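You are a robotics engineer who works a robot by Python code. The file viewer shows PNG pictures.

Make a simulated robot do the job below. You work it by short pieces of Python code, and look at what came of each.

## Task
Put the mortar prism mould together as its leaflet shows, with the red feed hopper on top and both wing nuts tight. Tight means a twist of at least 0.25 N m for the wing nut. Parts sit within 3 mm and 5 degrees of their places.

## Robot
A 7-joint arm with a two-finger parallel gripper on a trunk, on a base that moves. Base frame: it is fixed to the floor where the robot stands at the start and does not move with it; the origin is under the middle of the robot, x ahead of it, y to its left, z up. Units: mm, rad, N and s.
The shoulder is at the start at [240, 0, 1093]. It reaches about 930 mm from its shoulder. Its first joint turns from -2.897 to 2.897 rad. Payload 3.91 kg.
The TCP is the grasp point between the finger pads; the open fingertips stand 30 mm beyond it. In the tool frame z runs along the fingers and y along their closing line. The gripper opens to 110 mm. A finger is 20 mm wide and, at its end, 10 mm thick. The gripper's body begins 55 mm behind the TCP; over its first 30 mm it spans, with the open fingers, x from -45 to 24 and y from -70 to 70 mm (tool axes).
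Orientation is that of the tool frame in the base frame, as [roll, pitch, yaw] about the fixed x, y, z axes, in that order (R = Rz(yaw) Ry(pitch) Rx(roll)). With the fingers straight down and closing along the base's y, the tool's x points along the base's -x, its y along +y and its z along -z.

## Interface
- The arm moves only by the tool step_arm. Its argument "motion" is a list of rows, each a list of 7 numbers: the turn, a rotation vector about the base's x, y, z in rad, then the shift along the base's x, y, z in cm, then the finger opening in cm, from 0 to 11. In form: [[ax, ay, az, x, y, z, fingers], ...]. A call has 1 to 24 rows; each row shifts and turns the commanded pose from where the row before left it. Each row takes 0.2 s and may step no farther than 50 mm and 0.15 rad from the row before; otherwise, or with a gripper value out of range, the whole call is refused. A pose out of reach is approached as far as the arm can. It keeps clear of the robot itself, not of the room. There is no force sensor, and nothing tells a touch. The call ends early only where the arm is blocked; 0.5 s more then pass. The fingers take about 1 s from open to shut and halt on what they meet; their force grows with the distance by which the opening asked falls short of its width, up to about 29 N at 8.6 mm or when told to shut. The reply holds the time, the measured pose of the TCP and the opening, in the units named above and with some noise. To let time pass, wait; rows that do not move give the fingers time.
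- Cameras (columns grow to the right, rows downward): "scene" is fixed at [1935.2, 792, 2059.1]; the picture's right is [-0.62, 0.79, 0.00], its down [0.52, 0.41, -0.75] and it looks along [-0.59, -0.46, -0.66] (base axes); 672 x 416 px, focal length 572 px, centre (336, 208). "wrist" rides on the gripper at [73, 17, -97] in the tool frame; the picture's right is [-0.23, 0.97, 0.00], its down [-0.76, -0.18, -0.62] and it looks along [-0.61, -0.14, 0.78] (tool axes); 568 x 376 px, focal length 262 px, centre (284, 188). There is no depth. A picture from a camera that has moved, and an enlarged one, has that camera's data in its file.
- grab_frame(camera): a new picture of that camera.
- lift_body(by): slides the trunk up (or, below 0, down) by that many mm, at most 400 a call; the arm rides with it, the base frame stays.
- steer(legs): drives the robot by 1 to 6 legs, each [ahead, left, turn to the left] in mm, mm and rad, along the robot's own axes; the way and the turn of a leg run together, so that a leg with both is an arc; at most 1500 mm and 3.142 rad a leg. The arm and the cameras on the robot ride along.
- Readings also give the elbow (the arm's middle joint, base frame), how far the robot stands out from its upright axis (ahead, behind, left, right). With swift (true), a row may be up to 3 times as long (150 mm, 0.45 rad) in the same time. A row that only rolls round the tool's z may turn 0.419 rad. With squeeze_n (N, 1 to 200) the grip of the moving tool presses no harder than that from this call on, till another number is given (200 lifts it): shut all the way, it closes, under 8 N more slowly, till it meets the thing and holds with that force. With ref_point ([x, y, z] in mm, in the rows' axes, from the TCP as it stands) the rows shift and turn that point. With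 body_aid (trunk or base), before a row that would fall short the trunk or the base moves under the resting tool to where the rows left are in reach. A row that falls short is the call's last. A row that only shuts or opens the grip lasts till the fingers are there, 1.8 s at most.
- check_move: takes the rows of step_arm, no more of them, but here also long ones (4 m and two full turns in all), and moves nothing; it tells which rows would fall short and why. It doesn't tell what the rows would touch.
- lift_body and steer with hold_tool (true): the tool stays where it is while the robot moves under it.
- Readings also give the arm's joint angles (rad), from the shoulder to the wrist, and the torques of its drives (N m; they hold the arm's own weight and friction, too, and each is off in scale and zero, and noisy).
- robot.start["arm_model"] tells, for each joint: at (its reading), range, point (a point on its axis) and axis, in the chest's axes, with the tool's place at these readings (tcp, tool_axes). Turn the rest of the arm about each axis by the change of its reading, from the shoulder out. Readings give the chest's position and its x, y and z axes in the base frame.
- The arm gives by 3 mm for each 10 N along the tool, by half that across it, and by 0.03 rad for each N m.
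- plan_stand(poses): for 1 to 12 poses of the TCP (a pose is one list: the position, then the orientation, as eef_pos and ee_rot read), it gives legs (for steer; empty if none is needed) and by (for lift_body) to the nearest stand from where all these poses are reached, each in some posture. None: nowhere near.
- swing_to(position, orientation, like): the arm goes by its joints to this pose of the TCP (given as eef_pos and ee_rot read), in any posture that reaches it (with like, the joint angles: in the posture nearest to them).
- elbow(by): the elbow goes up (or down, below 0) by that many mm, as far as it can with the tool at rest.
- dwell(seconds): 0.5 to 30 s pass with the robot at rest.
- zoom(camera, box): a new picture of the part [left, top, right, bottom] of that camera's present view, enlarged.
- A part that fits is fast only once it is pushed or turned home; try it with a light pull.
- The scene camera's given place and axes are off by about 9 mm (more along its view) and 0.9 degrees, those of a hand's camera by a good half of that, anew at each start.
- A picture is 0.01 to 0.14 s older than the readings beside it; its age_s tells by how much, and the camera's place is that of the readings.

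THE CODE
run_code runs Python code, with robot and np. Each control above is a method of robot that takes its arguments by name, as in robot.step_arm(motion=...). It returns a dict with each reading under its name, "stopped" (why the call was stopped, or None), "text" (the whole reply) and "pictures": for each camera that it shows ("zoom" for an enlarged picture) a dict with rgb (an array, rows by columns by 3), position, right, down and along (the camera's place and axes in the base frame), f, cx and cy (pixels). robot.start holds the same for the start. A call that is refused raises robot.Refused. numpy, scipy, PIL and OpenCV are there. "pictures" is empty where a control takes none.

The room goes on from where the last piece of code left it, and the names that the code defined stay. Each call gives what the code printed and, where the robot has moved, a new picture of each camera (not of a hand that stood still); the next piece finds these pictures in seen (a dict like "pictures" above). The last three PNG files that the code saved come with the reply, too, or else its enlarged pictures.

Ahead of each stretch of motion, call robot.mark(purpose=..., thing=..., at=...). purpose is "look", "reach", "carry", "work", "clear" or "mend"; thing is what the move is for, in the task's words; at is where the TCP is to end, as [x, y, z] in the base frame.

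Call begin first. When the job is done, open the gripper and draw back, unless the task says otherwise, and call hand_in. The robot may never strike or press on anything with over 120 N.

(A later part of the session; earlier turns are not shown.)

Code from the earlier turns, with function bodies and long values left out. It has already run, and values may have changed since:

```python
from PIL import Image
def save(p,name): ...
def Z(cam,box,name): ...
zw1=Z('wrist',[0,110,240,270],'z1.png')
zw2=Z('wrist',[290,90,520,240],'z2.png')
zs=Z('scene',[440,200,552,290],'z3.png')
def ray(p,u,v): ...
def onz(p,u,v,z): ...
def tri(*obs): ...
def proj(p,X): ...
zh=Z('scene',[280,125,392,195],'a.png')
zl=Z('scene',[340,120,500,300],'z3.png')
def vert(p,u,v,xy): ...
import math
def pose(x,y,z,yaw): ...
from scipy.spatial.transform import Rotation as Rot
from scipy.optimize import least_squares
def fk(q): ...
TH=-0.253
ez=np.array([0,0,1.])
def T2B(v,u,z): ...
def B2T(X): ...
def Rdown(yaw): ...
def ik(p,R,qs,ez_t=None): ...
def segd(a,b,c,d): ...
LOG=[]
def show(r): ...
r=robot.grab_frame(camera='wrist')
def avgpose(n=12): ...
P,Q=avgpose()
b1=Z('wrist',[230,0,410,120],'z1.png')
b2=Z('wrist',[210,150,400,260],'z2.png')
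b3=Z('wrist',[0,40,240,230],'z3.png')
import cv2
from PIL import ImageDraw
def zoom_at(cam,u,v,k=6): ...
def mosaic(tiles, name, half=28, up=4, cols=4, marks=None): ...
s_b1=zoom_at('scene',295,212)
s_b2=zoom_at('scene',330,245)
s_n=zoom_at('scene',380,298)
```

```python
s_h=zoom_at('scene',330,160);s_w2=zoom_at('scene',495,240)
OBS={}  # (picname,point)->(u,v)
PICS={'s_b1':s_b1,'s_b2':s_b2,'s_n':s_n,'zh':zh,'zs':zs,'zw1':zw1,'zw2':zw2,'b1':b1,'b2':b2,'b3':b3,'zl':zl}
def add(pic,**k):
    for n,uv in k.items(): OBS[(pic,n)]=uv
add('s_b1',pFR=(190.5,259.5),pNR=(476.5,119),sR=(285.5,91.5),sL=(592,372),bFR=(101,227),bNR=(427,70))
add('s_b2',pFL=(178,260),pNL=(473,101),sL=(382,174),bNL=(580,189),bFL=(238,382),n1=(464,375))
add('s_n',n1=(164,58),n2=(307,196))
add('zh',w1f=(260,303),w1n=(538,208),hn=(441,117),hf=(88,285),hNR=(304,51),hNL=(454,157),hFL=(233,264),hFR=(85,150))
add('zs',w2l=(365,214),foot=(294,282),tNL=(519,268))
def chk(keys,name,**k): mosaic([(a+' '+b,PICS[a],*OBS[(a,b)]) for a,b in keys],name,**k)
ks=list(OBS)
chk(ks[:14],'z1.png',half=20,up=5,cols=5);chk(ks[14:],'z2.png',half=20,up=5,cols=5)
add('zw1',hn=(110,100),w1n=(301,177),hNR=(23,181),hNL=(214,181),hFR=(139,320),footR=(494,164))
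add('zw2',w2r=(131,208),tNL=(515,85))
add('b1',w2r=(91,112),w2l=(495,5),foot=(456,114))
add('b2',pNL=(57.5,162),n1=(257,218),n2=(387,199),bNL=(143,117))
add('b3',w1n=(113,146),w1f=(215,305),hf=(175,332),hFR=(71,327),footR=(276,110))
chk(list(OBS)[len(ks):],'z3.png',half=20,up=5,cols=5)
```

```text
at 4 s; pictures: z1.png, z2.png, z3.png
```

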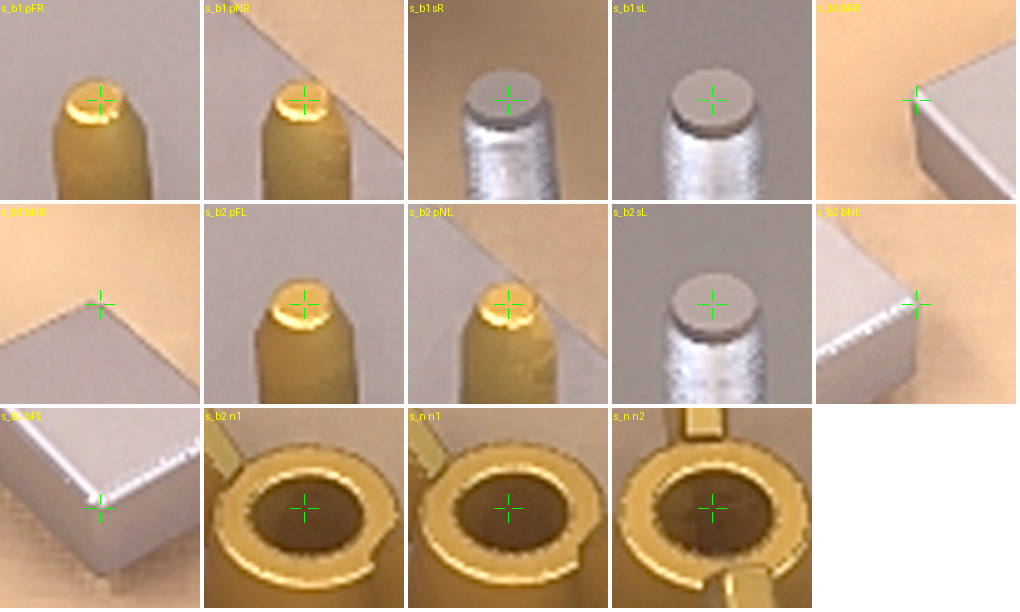

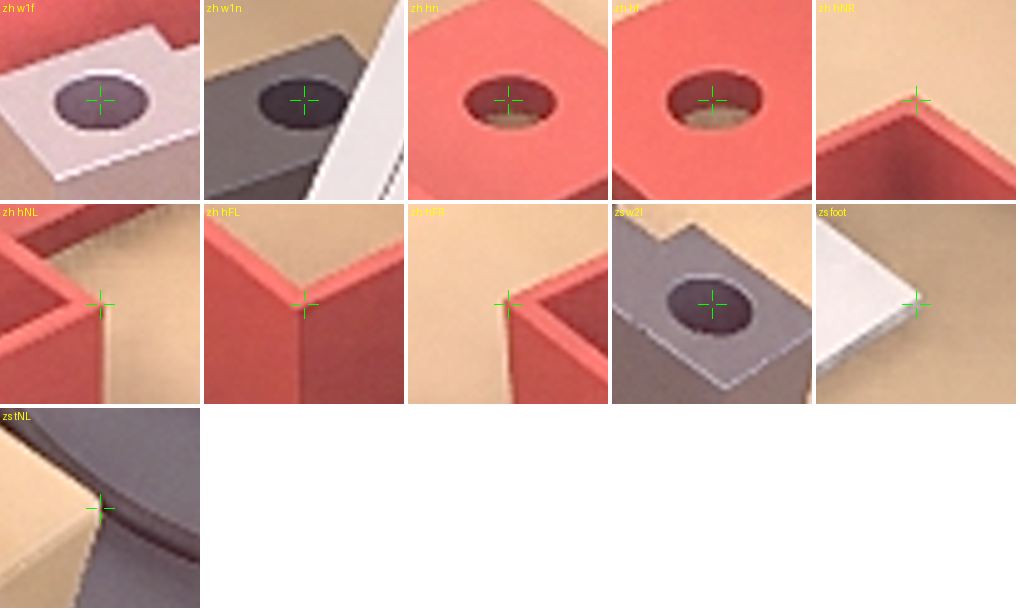

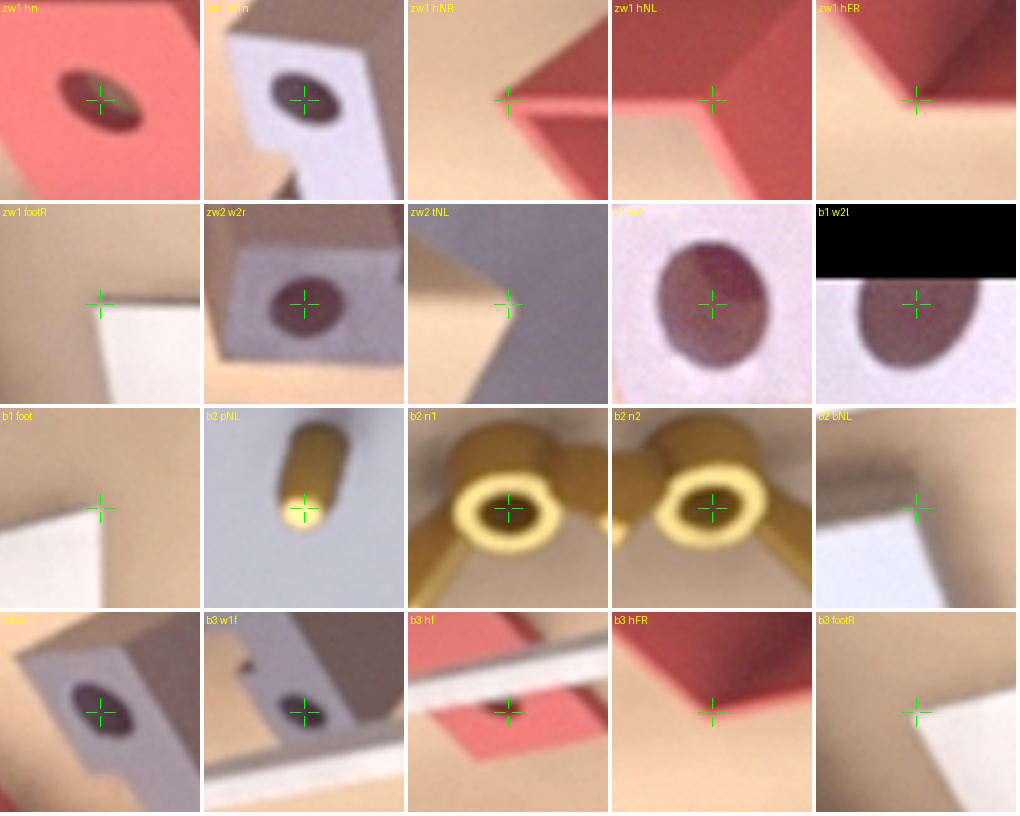

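```python
def adj(pic,**k):
    for n,d in k.items(): OBS[(pic,n)]=(OBS[(pic,n)][0]+d[0]/5,OBS[(pic,n)][1]+d[1]/5)
adj('s_b1',pFR=(-4,0),pNR=(-1,0),sR=(-3,-3),sL=(1,-3),bFR=(-4,-2),bNR=(-4,-6))
adj('s_b2',pFL=(-2,0),pNL=(-1,0),sL=(2,-2),bNL=(0,-3),bFL=(0,-4),n1=(2,3))
adj('s_n',n1=(3,3),n2=(2,1))
adj('zh',w1f=(1,1),w1n=(0,3),hn=(2,1),hf=(2,-1),hNR=(-5,-4),hNL=(5,-2),hFL=(-5,6),hFR=(-5,0))
adj('zs',w2l=(-2,1),foot=(4,-5))
adj('zw1',w1n=(2,-1),hNR=(-12,-1),hNL=(-4,0),hFR=(-6,11),footR=(-6,2))
adj('zw2',w2r=(3,2),tNL=(8,0))
adj('b1',w2r=(1,1),w2l=(2,-3),foot=(0,0))
adj('b2',pNL=(-3,3),n1=(-1,4),n2=(-2,-2),bNL=(-3,2))
adj('b3',w1n=(2,-1),w1f=(-1,0),hf=(-4,-6),hFR=(0,6),footR=(-6,3))
add('zl',LTR=(260,18),LTL=(504,181));add('b3',LTR=(114,338))
del OBS[('b3','hf')]
def camR(p):
    R=np.array([p['right'],p['down'],p['along']],float).T
    U,_,Vt=np.linalg.svd(R);return U@Vt
def stkey(p): return tuple(np.round(p['position'],1))
def is_scene(p): return abs(p['position'][0]-1935.2)<1
CAL={'w':np.zeros(6),'s':np.zeros(6),'st':{}}
def truecam(p,cal=None):
    cal=cal or CAL
    R=camR(p);o=np.array(p['position'],float)
    d=cal['s'] if is_scene(p) else cal['w']
    o=o+R@d[:3];R=R@Rot.from_rotvec(d[3:]).as_matrix()
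    e=cal['st'].get(stkey(p))
    if e is not None: o=o+e[:3];R=Rot.from_rotvec(e[3:]).as_matrix()@R
    return o,R
def C(p):
    o,R=truecam(p);q=dict(p);q.update(position=o,right=R[:,0],down=R[:,1],along=R[:,2]);return q
PTS={}
CONS=[]
SIG={}
def BA(verbose=True):
    names=sorted({n for (_,n) in OBS})
    for n in names:
        if n not in PTS:
            ob=[(C(PICS[a]),*uv) for (a,b),uv in OBS.items() if b==n]
            PTS[n]=tri(*ob)[0] if len({stkey(o[0]) for o in ob})>1 else onz(*ob[0],850)
    sts=sorted({stkey(PICS[a]) for (a,_) in OBS if not is_scene(PICS[a])})
    x0=np.concatenate([CAL['w'],CAL['s']]+[CAL['st'].get(s,np.zeros(6)) for s in sts]+[PTS[n] for n in names])
    P0={n:PTS[n].copy() for n in names}
    keys=list(OBS);used=sorted({a for a,_ in keys})
    def un(x):
        cal={'w':x[:6],'s':x[6:12],'st':{s:x[12+6*i:18+6*i] for i,s in enumerate(sts)}}
        k=12+6*len(sts);return cal,{n:x[k+3*i:k+3*i+3] for i,n in enumerate(names)}
    def f(x):
        cal,P=un(x);cams={a:truecam(PICS[a],cal) for a in used};e=[]
        for a,n in keys:
            p=PICS[a];o,R=cams[a];d=(P[n]-o)@R;u,v=OBS[(a,n)];s=SIG.get((a,n),SIG.get(n,0.5))
            e+=[(p['cx']+p['f']*d[0]/d[2]-u)/s,(p['cy']+p['f']*d[1]/d[2]-v)/s]
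        e+=list(cal['w']/[3,3,3,.006,.006,.006])+list(cal['s']/[6,6,10,.01,.01,.01])
        for s in sts: e+=list(cal['st'][s]/[.4,.4,.4,.0008,.0008,.0008])
        for n in names: e+=list((P[n]-P0[n])/300)
        for c in CONS: e+=list(np.atleast_1d(c(P)))
        return np.array(e)
    s=least_squares(f,x0,x_scale='jac',loss='soft_l1',f_scale=2)
    cal,P=un(s.x);CAL.update(cal);PTS.update(P)
    cov=np.linalg.inv(s.jac.T@s.jac);sd=np.sqrt(np.diag(cov));cs,Ps=un(sd)
    if verbose:
        print('cost',round(s.cost,1),'n',len(keys));print('wrist',cal['w'][:3],cal['w'][3:]*1000,'sd',cs['w'][:3],cs['w'][3:]*1000);print('scene',cal['s'][:3],cal['s'][3:]*1000)
        for i,k in enumerate(keys):
            if np.hypot(*s.fun[2*i:2*i+2])>2.5: print('  res',k,s.fun[2*i:2*i+2])
        for n in names: print(n,B2T(P[n]),'sd',Ps[n])
    return s
nrm=np.linalg.norm
def basecons(P):
    a,b,c,d=P['pNR'],P['pFR'],P['pFL'],P['pNL'];cen=(a+b+c+d)/4
    e=list((a+c-b-d)/.1)+[(a[2]-b[2])/.1,(a[2]-d[2])/.1,(nrm(a-c)-nrm(b-d))/.1]
    e+=list(((P['sL']+P['sR'])/2-cen)[:2]/.1)+[(P['sL'][2]-P['sR'][2])/.1,((P['sL']-P['sR'])@(b-a))/186/.1]
    e+=[(P[k][2]-P['bNL'][2])/.2 for k in('bNR','bFR','bFL')]+list(((P['bNL']+P['bFR'])/2-cen)[:2]/.7)+list(((P['bNR']+P['bFL'])/2-cen)[:2]/.7)
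    L=nrm(b-a)
    e+=[(nrm(P['w1f']-P['w1n'])-L)/.1,(nrm(P['w2l']-P['w2r'])-L)/.1]+[(P[k][2]-P['w1n'][2])/.1 for k in('w1f','w2l','w2r')]
    e+=[(nrm(P['hn']-P['hf'])-nrm(P['sL']-P['sR']))/.2,(P['hn'][2]-P['hf'][2])/.1,(P['n1'][2]-P['n2'][2])/.1]+[(P[k][2]-P['hNR'][2])/.2 for k in('hNL','hFL','hFR')]
    e+=[(P['foot'][2]-P['footR'][2])/.2,(P['LTR'][2]-P['LTL'][2])/.5]
    return np.array(e)
CONS[:]=[basecons]
for n in ['tNL','LTR','LTL']: SIG[n]=2
for n in ['bNL','bNR','bFL','bFR','hNR','hNL','hFL','hFR','foot','footR']: SIG[n]=0.9
s=BA()
print(nrm(PTS['pFR']-PTS['pNR']),nrm(PTS['pNL']-PTS['pNR']),nrm(PTS['sL']-PTS['sR']))
```

```text
cost 9.1 n 47
wrist [-0.73  1.54 -0.28] [ 3.23 -7.46  2.02] sd [2.65 2.85 2.7 ] [2.68 2.41 2.41]
scene [5.39 6.76 0.77] [-1.69 -8.29  8.69]
LTL [ 670.14  594.37 1081.47] sd [5.   3.85 3.7 ]
LTR [ 668.58  174.66 1081.47] sd [2.47 3.61 3.66]
bFL [1068.4   331.78  829.9 ] sd [2.62 2.57 3.47]
bFR [1068.39   12.74  829.88] sd [2.58 2.59 3.47]
bNL [855.8  331.97 829.89] sd [2.45 2.44 3.47]
bNR [854.84  12.26 829.9 ] sd [2.46 2.47 3.47]
foot [628.53 594.71 818.11] sd [2.73 2.9  3.47]
footR [628.12 173.45 818.12] sd [2.44 2.47 3.48]
hFL [788.86 -28.76 855.1 ] sd [2.46 2.52 3.44]
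hFR [ 792.19 -176.47  855.1 ] sd [2.47 2.68 3.43]
hNL [621.23 -31.62 855.13] sd [2.44 2.5  3.43]
hNR [ 624.27 -179.92  855.1 ] sd [2.52 2.74 3.43]
hf [ 841.45 -102.51  821.  ] sd [2.37 2.55 3.48]
hn [ 571.31 -107.07  821.  ] sd [2.48 2.62 3.48]
n1 [979.75 394.12 827.96] sd [2.59 2.51 3.48]
n2 [980.77 501.16 827.97] sd [2.71 2.65 3.48]
pFL [1054.07  262.3   847.33] sd [2.51 2.44 3.42]
pFR [1053.85   81.61  847.35] sd [2.48 2.44 3.42]
pNL [869.92 262.52 847.33] sd [2.37 2.37 3.42]
pNR [869.7   81.82 847.34] sd [2.34 2.36 3.42]
sL [962.02 307.14 885.35] sd [2.45 2.43 3.36]
sR [961.72  37.   885.33] sd [2.4  2.39 3.36]
tNL [503.75 672.95 814.26] sd [3.17 3.35 3.63]
w1f [797.38  10.43 855.63] sd [2.3  2.42 3.35]
w1n [615.4   38.75 855.62] sd [2.38 2.42 3.35]
w2l [581.66 602.69 855.62] sd [2.73 2.93 3.35]
w2r [581.06 418.54 855.62] sd [2.52 2.61 3.35]
184.15183097901948 180.70013837315605 270.135884721797
at 4 s; pictures: none, as the robot has not moved
```

```python
g=zoom_at('scene',485,115)
g2=robot.zoom(camera='scene',box=[440,30,600,150])['pictures']['zoom']
last=LOG[-1]
def TR(r): return np.array(r['eef_pos'],float),Rot.from_euler('xyz',r['ee_rot']).as_matrix()
def overlay(p,polys,name,up=2,gam=0.7):
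    im=(255*(np.asarray(p['rgb'])/255.)**gam).astype('uint8')
    im=cv2.resize(im,None,fx=up,fy=up,interpolation=cv2.INTER_CUBIC);c=C(p)
    for P in polys:
        P=np.atleast_2d(P);uv=proj(c,P)*up-0.5
        if np.any((P-c['position'])@c['along']<5): continue
        if len(P)==1: cv2.circle(im,tuple((uv[0]*16).astype(int)),32,(0,255,0),1,cv2.LINE_AA,4)
        else: cv2.polylines(im,[(uv*16).astype(np.int32)],False,(0,255,0),1,cv2.LINE_AA,4)
    Image.fromarray(im).save(name)
def box(o,R,lo,hi):
    c=np.array([[x,y,z] for x in(lo[0],hi[0]) for y in(lo[1],hi[1]) for z in(lo[2],hi[2])])@R.T+o
    return [c[[0,1,3,2,0]],c[[4,5,7,6,4]]]+[c[[i,i+4]] for i in range(4)]
o,R=TR(last)
pl=box(o,R,[-10,55,-55],[10,65,30])+box(o,R,[-10,-65,-55],[10,-55,30])+box(o,R,[-45,-70,-85],[24,70,-55])
overlay(g,pl,'z1.png');overlay(g2,pl,'z2.png')
wf=robot.grab_frame(camera='wrist')['pictures']['wrist']
overlay(wf,pl[:12],'z3.png')
```

```text
at 4 s; pictures: z1.png, z2.png, z3.png
```

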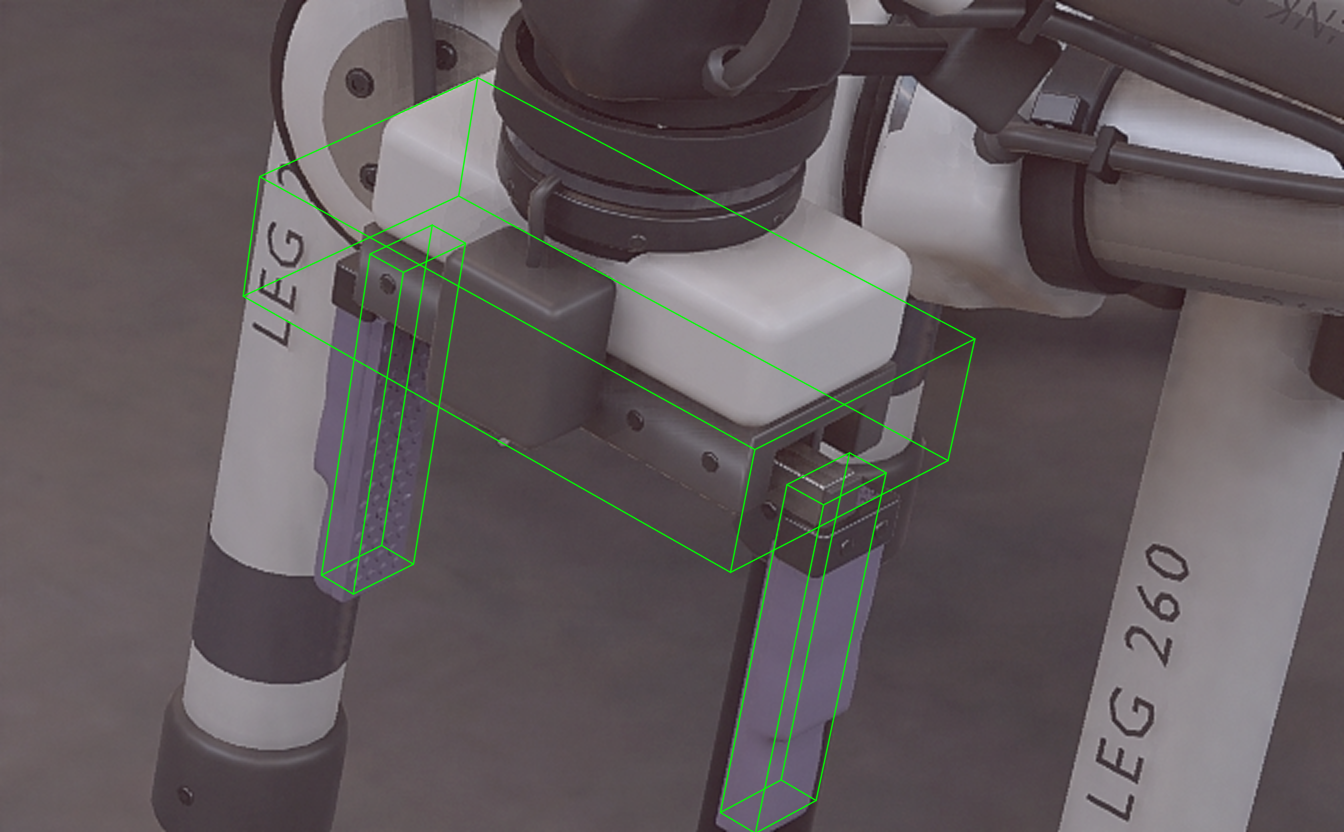

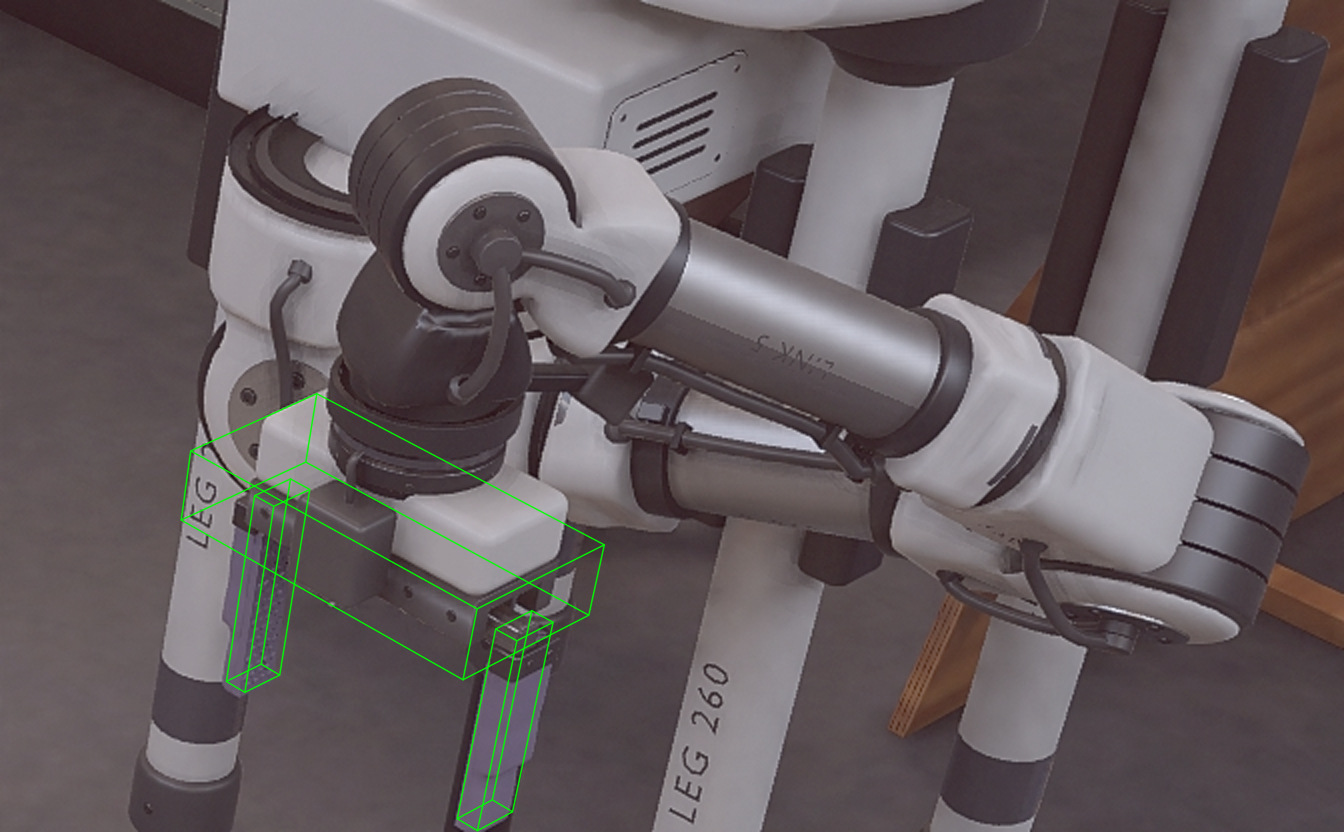

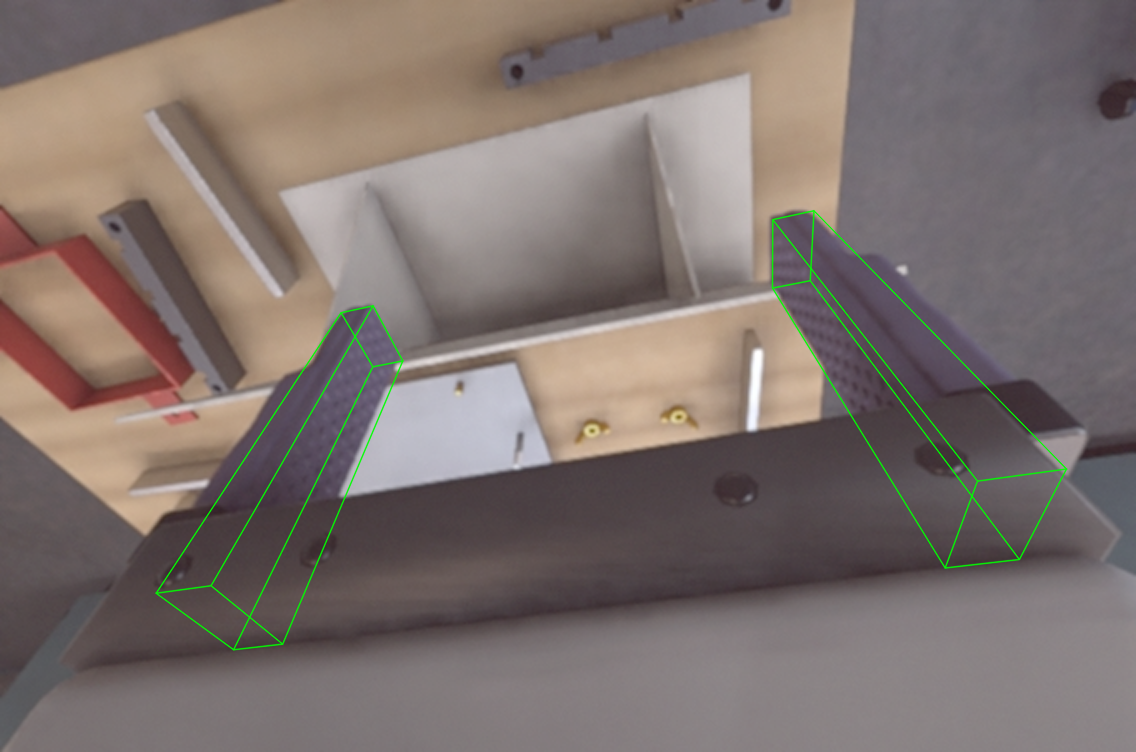

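```python
from scipy.ndimage import gaussian_filter1d
def RT(yaw,lean=0):
    # yaw (deg) in table frame, 0 = camera toward robot; lean (deg) about tool y
    return Rdown(math.pi+TH+math.radians(yaw))@Rot.from_rotvec([0,math.radians(lean),0]).as_matrix()
CMD={'s':np.array([600.1,455.2,1197.9,0.2,0,110.])}  # v,u,z,yaw,lean,gap(mm)
def plan(wps,step=42,rstep=0.14,rnd=25,ease=True,start=None):
    s0=CMD['s'] if start is None else np.array(start,float)
    W=[s0.copy()]
    for w in wps:
        w=np.array([W[-1][i] if (i>=len(w) or w[i] is None) else w[i] for i in range(6)],float);W.append(w)
    W=np.array(W)
    def cost(d): return np.maximum(np.maximum(nrm(d[:,:3],axis=1)/step,np.radians(np.hypot(d[:,3],d[:,4]))/rstep),1e-6)
    c=np.r_[0,np.cumsum(cost(np.diff(W,axis=0)))]
    N=600;t=np.linspace(0,c[-1],N);D=np.stack([np.interp(t,c,W[:,i]) for i in range(6)],1)
    if len(W)>2 and rnd>0:
        sg=min(rnd/step/(c[-1]/N),N/5);pad=min(int(4*sg)+1,N-1)
        E=np.vstack([2*D[0]-D[pad:0:-1],D,2*D[-1]-D[-2:-pad-2:-1]])
        D=gaussian_filter1d(E,sg,axis=0,mode='nearest')[pad:pad+N];D[0]=W[0];D[-1]=W[-1]
    c=np.r_[0,np.cumsum(cost(np.diff(D,axis=0)))];L=c[-1]
    n=max(1,int(math.ceil(L)))
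    while True:
        w=np.ones(n)
        if ease and n>=3: w[0]=.55;w[-1]=.4
        if ease and n>=5: w[-2]=.8
        if w.sum()>=L or (n<3 and L<=n): break
        n+=1
    tt=np.r_[0,np.cumsum(w)]/w.sum()*L
    return np.stack([np.interp(tt,c,D[:,i]) for i in range(6)],1)
def rows_of(S):
    rows=[]
    for a,b in zip(S[:-1],S[1:]):
        rv=Rot.from_matrix(RT(b[3],b[4])@RT(a[3],a[4]).T).as_rotvec()
        d=(T2B(*b[:3])-T2B(*a[:3]))/10
        rows.append([float(x) for x in (*rv,*d,min(max(b[5]/10,0),11))])
    return rows
LEAF=(np.array([668,174,1081.]),np.array([670,595,1081.]))
def chestT(r):
    Rc=np.array(r['chest axes']).T;return np.array(r['chest position']),Rc
def simulate(S,r=None):
    r=r or LOG[-1];q=np.array(r['joint angles']);o,Rc=chestT(r);out=[]
    for a,b in zip(S[:-1],S[1:]):
        for f in (.25,.5,.75,1):
            s=a+(b-a)*f;p=Rc.T@(T2B(*s[:3])-o);R=Rc.T@RT(s[3],s[4])
            for it in range(2):
                t,Rm,_=fk(q);e=np.r_[p-t,200*Rot.from_matrix(R@Rm.T).as_rotvec()];J=np.zeros((6,7))
                for j in range(7):
                    q2=q.copy();q2[j]+=1e-5;t2,R2,_=fk(q2);J[:,j]=np.r_[t2-t,200*Rot.from_matrix(R2@Rm.T).as_rotvec()]/1e-5
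                q=q+J.T@np.linalg.solve(J@J.T+4*np.eye(6),e)
        pts=B2T(fk(q)[2]@Rc.T+o)
        out.append((s,q.copy(),pts[3],segd(pts[1],pts[3],*LEAF),segd(pts[3],pts[5],*LEAF),segd(pts[5],s[:3],*LEAF)))
    return out
def preview(S,every=2):
    o=simulate(S)
    for i,(s,q,e,a,b,c) in enumerate(o):
        if i%every==0 or i==len(o)-1: print(i,s.round(),q,'elb',e.round(),'leaf up/fore/hand',round(a),round(b),round(c))
def run(S,**k):
    rows=rows_of(S);r=None
    for i in range(0,len(rows),24):
        r=robot.step_arm(motion=rows[i:i+24],**k);CMD['s']=S[min(i+24,len(rows))].copy();show(r)
        if r['stopped']: print('STOPPED',r['text']);break
    m=B2T(r['eef_pos']);print('   err',(m-CMD['s'][:3]).round(1),'rot err mrad',(B2T(Rot.from_matrix(TR(r)[1]@RT(*CMD['s'][3:5]).T).as_rotvec())*1000).round(1),'rows',len(rows))
    return r
def mark(purpose,thing,s): robot.mark(purpose=purpose,thing=thing,at=[float(x) for x in T2B(*s[:3]).round()])
S=plan([(560,462,1150,45,0,90),(560,475,1030,90,0,60)])
preview(S);print(robot.check_move(motion=rows_of(S))['text'])
mark('reach','end wall',(581,511,855))
r=run(S)
```

```text
0 [ 596.  456. 1193.    4.    0.  108.] [-1.85  1.7   0.9   2.23  1.02  1.99  2.53] elb [ 305.  594. 1235.] leaf up/fore/hand 303 313 134
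2 [ 583.  458. 1177.   20.    0.  101.] [-1.93  1.71  0.94  2.28  1.02  1.93  2.31] elb [ 277.  587. 1238.] leaf up/fore/hand 303 309 129
4 [ 569.  460. 1161.   35.    0.   94.] [-2.02  1.72  0.97  2.33  1.03  1.87  2.09] elb [ 250.  577. 1241.] leaf up/fore/hand 303 302 128
6 [ 560.  464. 1135.   50.    0.   86.] [-2.09  1.73  1.04  2.38  1.06  1.8   1.87] elb [ 228.  568. 1241.] leaf up/fore/hand 303 281 122
8 [ 560.  468. 1095.   66.    0.   76.] [-2.13  1.73  1.16  2.43  1.16  1.71  1.64] elb [ 217.  563. 1236.] leaf up/fore/hand 303 245 110
10 [ 560.  472. 1054.   81.    0.   66.] [-2.15  1.72  1.29  2.47  1.26  1.62  1.39] elb [ 211.  561. 1230.] leaf up/fore/hand 303 209 110
12 [ 560.  475. 1030.   90.    0.   60.] [-2.15  1.71  1.37  2.48  1.33  1.58  1.23] elb [ 209.  561. 1224.] leaf up/fore/hand 303 189 109
every row is in reach
t 8.1 stop None tcp [ 660.9  322.5 1029.7] T [ 559.1  477.7 1029.7] yawT 90.27 zaxT [ 0.01  0.   -1.  ] gap 60.4
   q [-2.044, 1.309, 1.208, 2.478, 1.452, 1.993, 1.159] elbowT [ 244.  572. 1084.] chest [ 278.  248. 1164.] tq [-0.29, 13.1, -6.32, 0.38, 0.12, 0.09, 0.1]
   err [-0.9  2.7 -0.3] rot err mrad [ 0.  -4.6  4.8] rows 13
at 8 s; pictures: scene, wrist
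```

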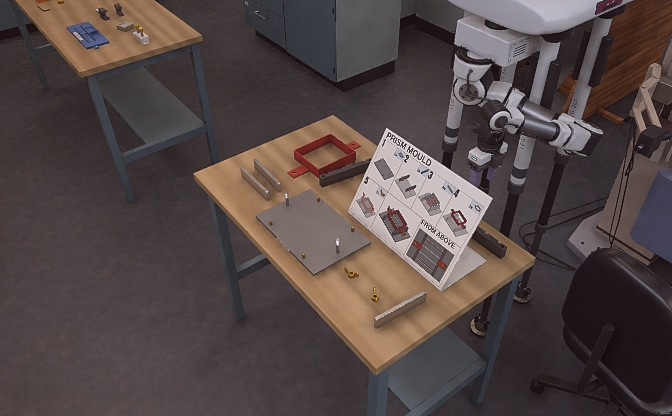

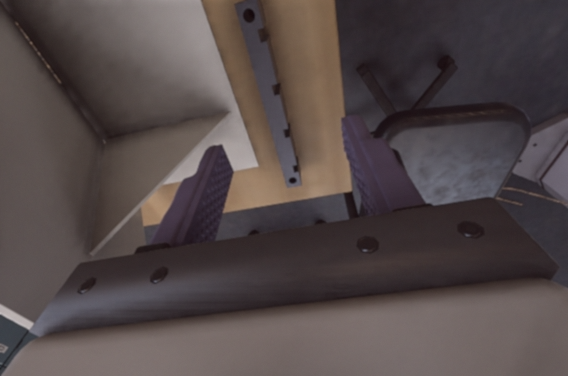

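```python
def blob(p,u,v,rad):
    # centre of the dark ellipse near (u,v): radial edge search + ellipse fit
    g=cv2.GaussianBlur(np.asarray(p['rgb']).astype('float32').mean(2),(0,0),0.8)
    from scipy.ndimage import map_coordinates
    for it in range(2):
        pts=[]
        for a in np.linspace(0,2*np.pi,72,endpoint=False):
            rr=np.arange(rad*0.45,rad*1.5,0.1);x=u-.5+rr*np.cos(a);y=v-.5+rr*np.sin(a)
            s=map_coordinates(g,[y,x],order=3,mode='nearest');k=np.argmax(np.gradient(s));pts.append((x[k]+.5,y[k]+.5))
        pts=np.array(pts,'float32');(u,v),ax,an=cv2.fitEllipse(pts)
    return (u,v),ax
def wz(X,k=4,cam='wrist'):
    base=robot.grab_frame(camera=cam)['pictures'][cam];u,v=proj(C(base),X);return zoom_at(cam,u,v,k)
def autopick(tag,names,k=4,cam='wrist'):
    out=[]
    for n in names:
        p=wz(PTS[n],k,cam);PICS[tag+n]=p;uv=proj(C(p),PTS[n]);OBS[(tag+n,n)]=tuple(uv);out.append((tag+n,n))
    return out
ks=autopick('c_',['w2r','w2l','foot','tNL','LTL'])
chk(ks,'z1.png',half=40,up=3,cols=3)
Z('wrist',[200,0,400,200],'z2.png');
```

```text
at 8 s; pictures: z1.png, z2.png
```

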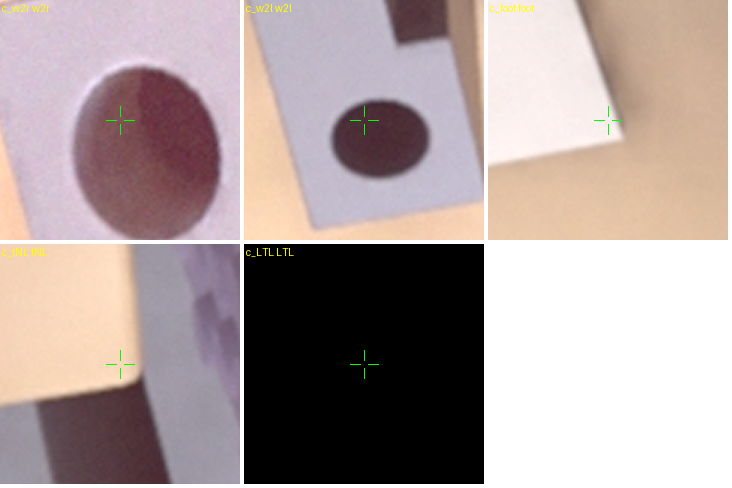

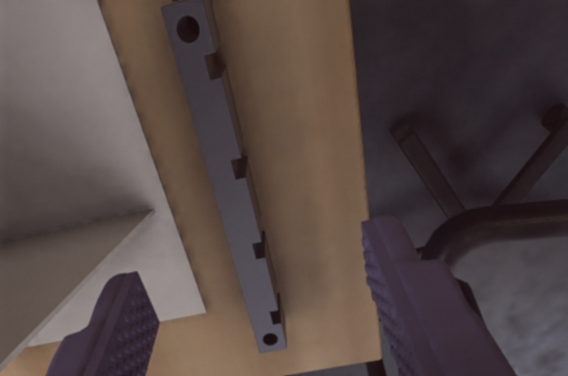

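```python
def mv(key,dx,dy,up=3): OBS[key]=(OBS[key][0]+dx/up,OBS[key][1]+dy/up)
del OBS[('c_LTL','LTL')]
mv(('c_w2r','w2r'),26,32);mv(('c_w2l','w2l'),16,18);mv(('c_foot','foot'),15,18);mv(('c_tNL','tNL'),21,17)
def refine(key,rad):
    uv,ax=blob(PICS[key[0]],*OBS[key],rad);print(key,np.array(uv)-OBS[key],np.array(ax));OBS[key]=uv
refine(('c_w2r','w2r'),27);refine(('c_w2l','w2l'),15)
s=BA()
print(nrm(PTS['pFR']-PTS['pNR']),nrm(PTS['pNL']-PTS['pNR']),nrm(PTS['sL']-PTS['sR']))
```

```text
('c_w2r', 'w2r') [0.32 0.86] [48.99 59.19]
('c_w2l', 'w2l') [0.12 0.39] [26.33 32.86]
cost 9.4 n 51
wrist [-0.43  0.24 -1.35] [ 4.01 -7.12  1.39] sd [0.83 1.97 2.31] [2.5  2.19 2.11]
scene [7.68 6.78 1.33] [-1.5  -8.45  8.03]
LTL [ 668.22  595.1  1081.62] sd [4.36 2.74 3.64]
LTR [ 666.88  175.51 1081.62] sd [1.43 2.91 3.6 ]
bFL [1066.42  332.76  829.9 ] sd [1.68 1.65 3.26]
bFR [1066.6    13.79  829.88] sd [2.01 2.04 3.26]
bNL [853.79 332.77 829.89] sd [1.18 1.15 3.25]
bNR [853.03  13.1  829.9 ] sd [1.68 1.7  3.26]
foot [626.52 595.34 818.28] sd [0.74 0.81 3.22]
footR [626.24 174.15 818.29] sd [1.11 1.13 3.23]
hFL [787.16 -27.85 855.21] sd [1.74 1.75 3.22]
hFR [ 790.55 -175.5   855.2 ] sd [1.88 2.03 3.22]
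hNL [619.52 -30.86 855.24] sd [1.44 1.53 3.22]
hNR [ 622.67 -179.09  855.21] sd [1.74 1.96 3.22]
hf [ 839.78 -101.49  821.16] sd [1.76 1.88 3.24]
hn [ 569.67 -106.3   821.17] sd [1.52 1.69 3.24]
n1 [977.68 394.95 827.87] sd [1.4  1.31 3.27]
n2 [978.63 501.98 827.88] sd [1.41 1.32 3.28]
pFL [1052.14  263.25  847.31] sd [1.6  1.57 3.22]
pFR [1052.03   82.59  847.34] sd [1.81 1.79 3.22]
pNL [867.96 263.35 847.32] sd [1.2  1.19 3.22]
pNR [867.85  82.68 847.33] sd [1.45 1.48 3.22]
sL [960.05 308.03 885.33] sd [1.37 1.34 3.18]
sR [959.92  37.92 885.31] sd [1.69 1.68 3.19]
tNL [500.96 673.41 814.62] sd [1.   1.21 3.37]
w1f [795.66  11.35 855.77] sd [1.48 1.52 3.14]
w1n [613.63  39.49 855.77] sd [1.22 1.25 3.13]
w2l [579.6  603.31 855.77] sd [0.64 0.75 3.13]
w2r [579.09 419.12 855.77] sd [0.54 0.55 3.14]
184.18432929003845 180.66733073883307 270.10569644631306
at 8 s; pictures: none, as the robot has not moved
```

```python
S=plan([(566,500,975),(579.3,511.2,925,89.85,0,50),(579.3,511.2,900)],rnd=15)
print(robot.check_move(motion=rows_of(S))['text'])
r=run(S)
```

```text
would fall short: row 1, 2, 3, 4, 5 (row 1: the arm would meet the robot's body; short by 6.0 mm and 0.0 rad; another posture of the arm reaches the last pose; with body_aid the robot looks for a place from which the rows are in reach)
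t 8.6 stop None tcp [ 663.9  326.7 1018.3] T [ 561.   482.5 1018.3] yawT 90.27 zaxT [ 0.01 -0.   -1.  ] gap 60.4
   q [-2.053, 1.276, 1.241, 2.471, 1.504, 2.0, 1.189] elbowT [ 243.  570. 1070.] chest [ 278.  248. 1163.] tq [-0.39, 12.86, -6.56, 0.54, 0.16, 0.04, 0.08]
   err [-18.3 -28.7 118.3] rot err mrad [-1.  -4.6  7.4] rows 5
at 9 s; pictures: scene, wrist
```

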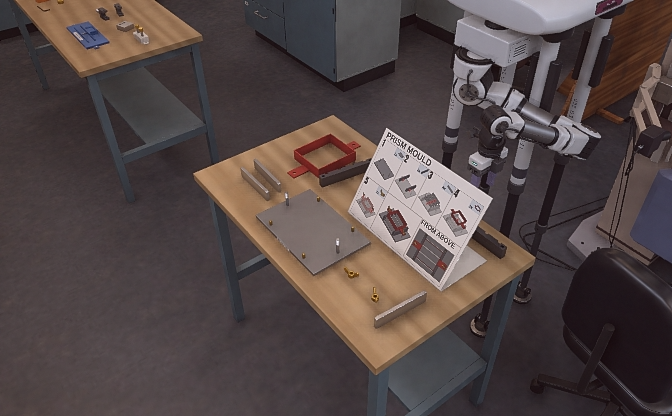

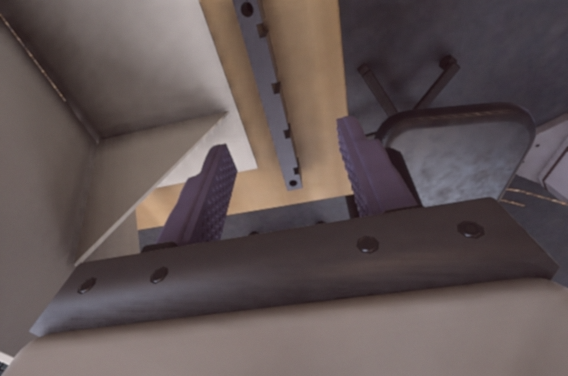

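```python
print(r['text'])
def sync(r,gap=None):
    p,R=TR(r);s=CMD['s'];m=B2T(p)
    y=B2T(R[:,1]);yaw=math.degrees(math.atan2(-y[0],y[1]));yaw=(yaw-s[3]+180)%360-180+s[3]
    CMD['s']=np.array([*m,yaw,s[4],s[5] if gap is None else gap])
sync(r,57);print(CMD['s'])
def ok(S):
    rows=rows_of(S)
    if len(rows)>24:
        idx=np.unique(np.linspace(0,len(S)-1,25).round().astype(int));rows=rows_of(S[idx])
    t=robot.check_move(motion=rows)['text'];return t
for wps in ([(579.3,490,985),(579.3,511.2,925,89.85,0,50),(579.3,511.2,900)],[(579.3,500,1000),(579.3,511.2,925,89.85,0,50),(579.3,511.2,857)],[(580,482,1000),(580,490,925,89.85,0,50),(579.3,511.2,900),(579.3,511.2,857)]):
    S=plan(wps,rnd=15);print(wps,ok(S))
```

```text
t: 8.6
eef_pos: [663.9, 326.7, 1018.3]
ee_rot: [-3.137, -0.001, -1.819]
finger_gap: 60.4
joint angles: [-2.053, 1.276, 1.241, 2.471, 1.504, 2.0, 1.189]
joint torques: [-0.39, 12.86, -6.56, 0.54, 0.16, 0.04, 0.08]
elbow: [378.1, 490.6, 1069.9]
out of reach, approached as far as the arm can: row 1 (row 1: the arm would meet the robot's body; short by 6.0 mm and 0.0 rad)
joints allow a turn about the tool's z of: [1.745, 0.0]
trunk travel left (down, up): [-680.0, 2.0]
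robot x, y, heading: [194.7, 205.4, -0.251]
stands out: [480.0, 340.0, 388.0, 340.0]
chest position: [331.6, 170.4, 1163.4]
chest axes: [[0.9693, -0.2459, -0.0001], [0.2459, 0.9693, -0.0001], [0.0001, 0.0001, 1.0]]
[ 560.99  482.48 1018.3    90.28    0.     57.  ]
[(579.3, 490, 985), (579.3, 511.2, 925, 89.85, 0, 50), (579.3, 511.2, 900)] would fall short: row 3, 4 (row 3: the arm would meet the robot's body; short by 32.0 mm and 0.0 rad; another posture of the arm reaches the last pose; with body_aid the robot looks for a place from which the rows are in reach)
[(579.3, 500, 1000), (579.3, 511.2, 925, 89.85, 0, 50), (579.3, 511.2, 857)] would fall short: row 3, 4, 5, 6 (row 3: the arm would meet the robot's body; short by 31.0 mm and 0.0 rad; another posture of the arm reaches the last pose; with body_aid the robot looks for a place from which the rows are in reach)
[(580, 482, 1000), (580, 490, 925, 89.85, 0, 50), (579.3, 511.2, 900), (579.3, 511.2, 857)] would fall short: row 3, 4, 5, 6 (row 3: the arm would meet the robot's body; short by 34.0 mm and 0.0 rad; another posture of the arm reaches the last pose; with body_aid the robot looks for a place from which the rows are in reach)
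at 9 s; pictures: scene, wrist
```

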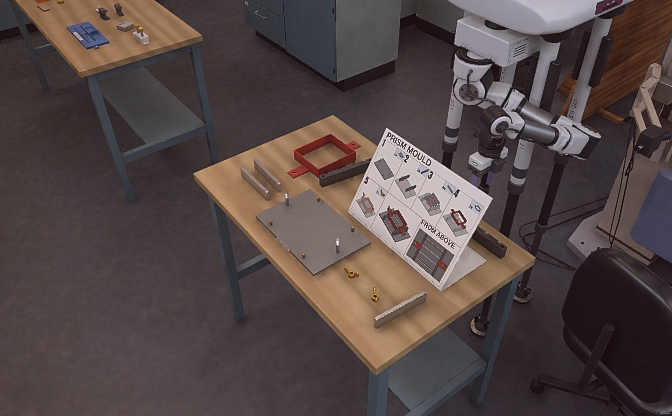

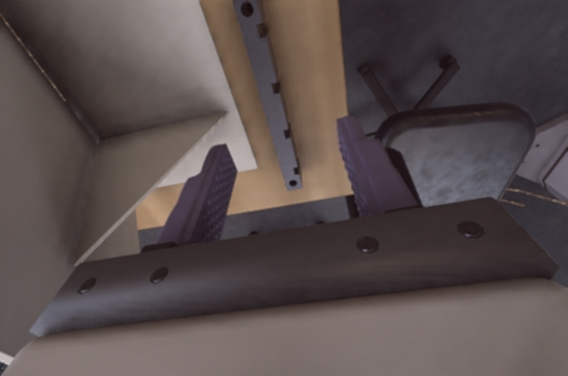

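```python
def short(wps,**k):
    S=plan(wps,**k);t=ok(S);return t[:130]
for wps in ([(579.3,511.2,1018)],[(561,482,900)],[(579,450,1018),(579,450,857)],[(579,420,1018),(579,420,857),(579,511,857)],[(620,482,1018),(620,482,857)],[(660,511,1018),(660,511,857),(579,511,857)],[(590,511,1018),(590,511,857)],[(579,470,1018),(579,470,1160)]):
    print(wps,short(wps,rnd=0,step=20,ease=False))
print(robot.plan_stand(poses=[[*T2B(579.3,511.2,857),*Rot.from_matrix(RT(90)).as_euler('xyz')]])['text'])
```

```text
[(579.3, 511.2, 1018)] every row is in reach
[(561, 482, 900)] would fall short: row 1, 2, 3, 4, 5, 6 (row 1: the arm would meet the robot's body; short by 19.0 mm and 0.0 rad; another posture 
[(579, 450, 1018), (579, 450, 857)] would fall short: row 7, 8, 9, 10 (row 7: the arm would meet the robot's body; short by 18.0 mm and 0.0 rad; another posture of th
[(579, 420, 1018), (579, 420, 857), (579, 511, 857)] would fall short: row 4, 5 (row 4: joint 4 at its end (1 is at the shoulder); short by 9.0 mm and 0.0 rad; another posture of the 
[(620, 482, 1018), (620, 482, 857)] every row is in reach
[(660, 511, 1018), (660, 511, 857), (579, 511, 857)] would fall short: row 18 (row 18: the arm would meet the robot's body; short by 20.0 mm and 0.0 rad; another posture of the arm re
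[(590, 511, 1018), (590, 511, 857)] would fall short: row 7, 9, 10, 11 (row 7: the arm would meet the robot's body; short by 17.0 mm and 0.0 rad; another posture of t
[(579, 470, 1018), (579, 470, 1160)] every row is in reach
legs: []
by: 0.0
at 9 s; pictures: scene, wrist
```

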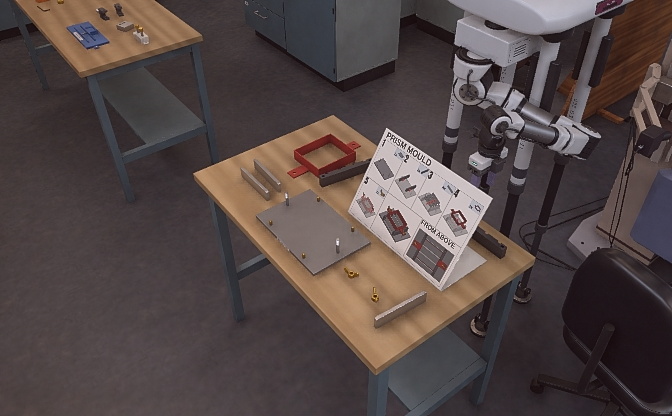

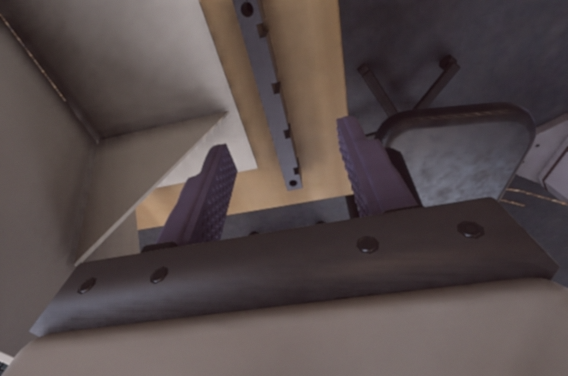

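```python
def go(wps,force=False,pv=False,kw={},**k):
    S=plan(wps,**k);t=ok(S)
    if pv: preview(S)
    if 'every row' not in t and not force: print('NOT RUN:',t);return None
    return run(S,**kw)
r=go([(579.3,511.2,1018,89.85,0,50)])
if nrm(B2T(r['eef_pos'])[:2]-[579.3,511.2])<9:
    r=robot.lift_body(by=-125);show(r);CMD['s'][2]-=125
```

```text
t 9.3 stop None tcp [ 688.7  349.7 1018.8] T [ 579.2  511.  1018.8] yawT 89.70 zaxT [ 0.01 -0.   -1.  ] gap 50.4
   q [-2.035, 1.34, 1.267, 2.368, 1.518, 1.943, 1.274] elbowT [ 249.  578. 1092.] chest [ 277.  247. 1162.] tq [-0.8, 12.88, -7.27, 0.98, 0.2, 0.04, 0.01]
   err [-0.1 -0.2  0.8] rot err mrad [-0.  -6.6 -2.6] rows 1
t 11.3 stop None tcp [687.7 350.  894.6] T [578.2 511.  894.6] yawT 89.70 zaxT [ 0.01 -0.   -1.  ] gap 50.4
   q [-2.039, 1.34, 1.281, 2.372, 1.529, 1.932, 1.276] elbowT [248. 576. 971.] chest [ 279.  247. 1040.] tq [-0.73, 12.74, -7.02, 1.02, 0.21, 0.05, 0.07]
at 11 s; pictures: scene, wrist
```

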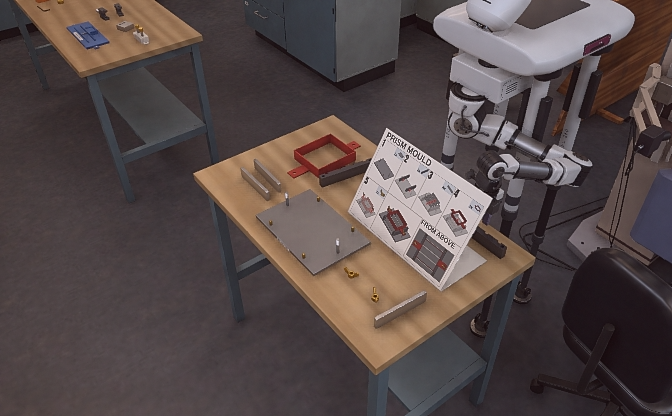

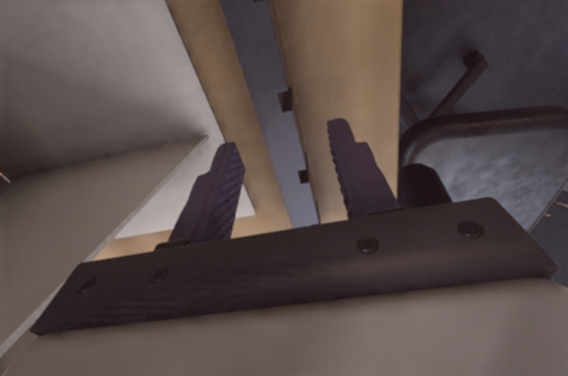

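```python
d1=Z('wrist',[130,0,430,230],'z1.png');c=C(d1)
def wallpoly(a,b,side,th=20,sl=5,sw=11,ext=10,h=40):
    # a,b hole centres on the top; side=+1: slots to the left of a->b
    ex=(b-a)/nrm(b-a);ey=np.cross(ez,ex)*side;cen=(a+b)/2;L=nrm(b-a)/2+ext
    pts=[(-L,-th/2),(L,-th/2),(L,th/2)]
    for s in (75,25,-25,-75): pts+=[(s+sw/2,th/2),(s+sw/2,th/2-sl),(s-sw/2,th/2-sl),(s-sw/2,th/2)]
    pts+=[(-L,th/2),(-L,-th/2)]
    top=np.array([cen+ex*x+ey*y for x,y in pts]);an=np.linspace(0,2*np.pi,25)
    return [top]+[np.array([q+5.5*(ex*np.cos(t)+ey*np.sin(t)) for t in an]) for q in (a,b)]+[top[[0,1]]-h*ez,top[[2,-2]]-h*ez]
overlay(d1,wallpoly(PTS['w2r'],PTS['w2l'],1),'z1.png',up=2,gam=.5)
overlay(b1,wallpoly(PTS['w2r'],PTS['w2l'],1),'z2.png',up=2,gam=.5)
overlay(zh,wallpoly(PTS['w1n'],PTS['w1f'],-1),'z3.png',up=2,gam=.5)
```

```text
at 11 s; pictures: z1.png, z2.png, z3.png
```

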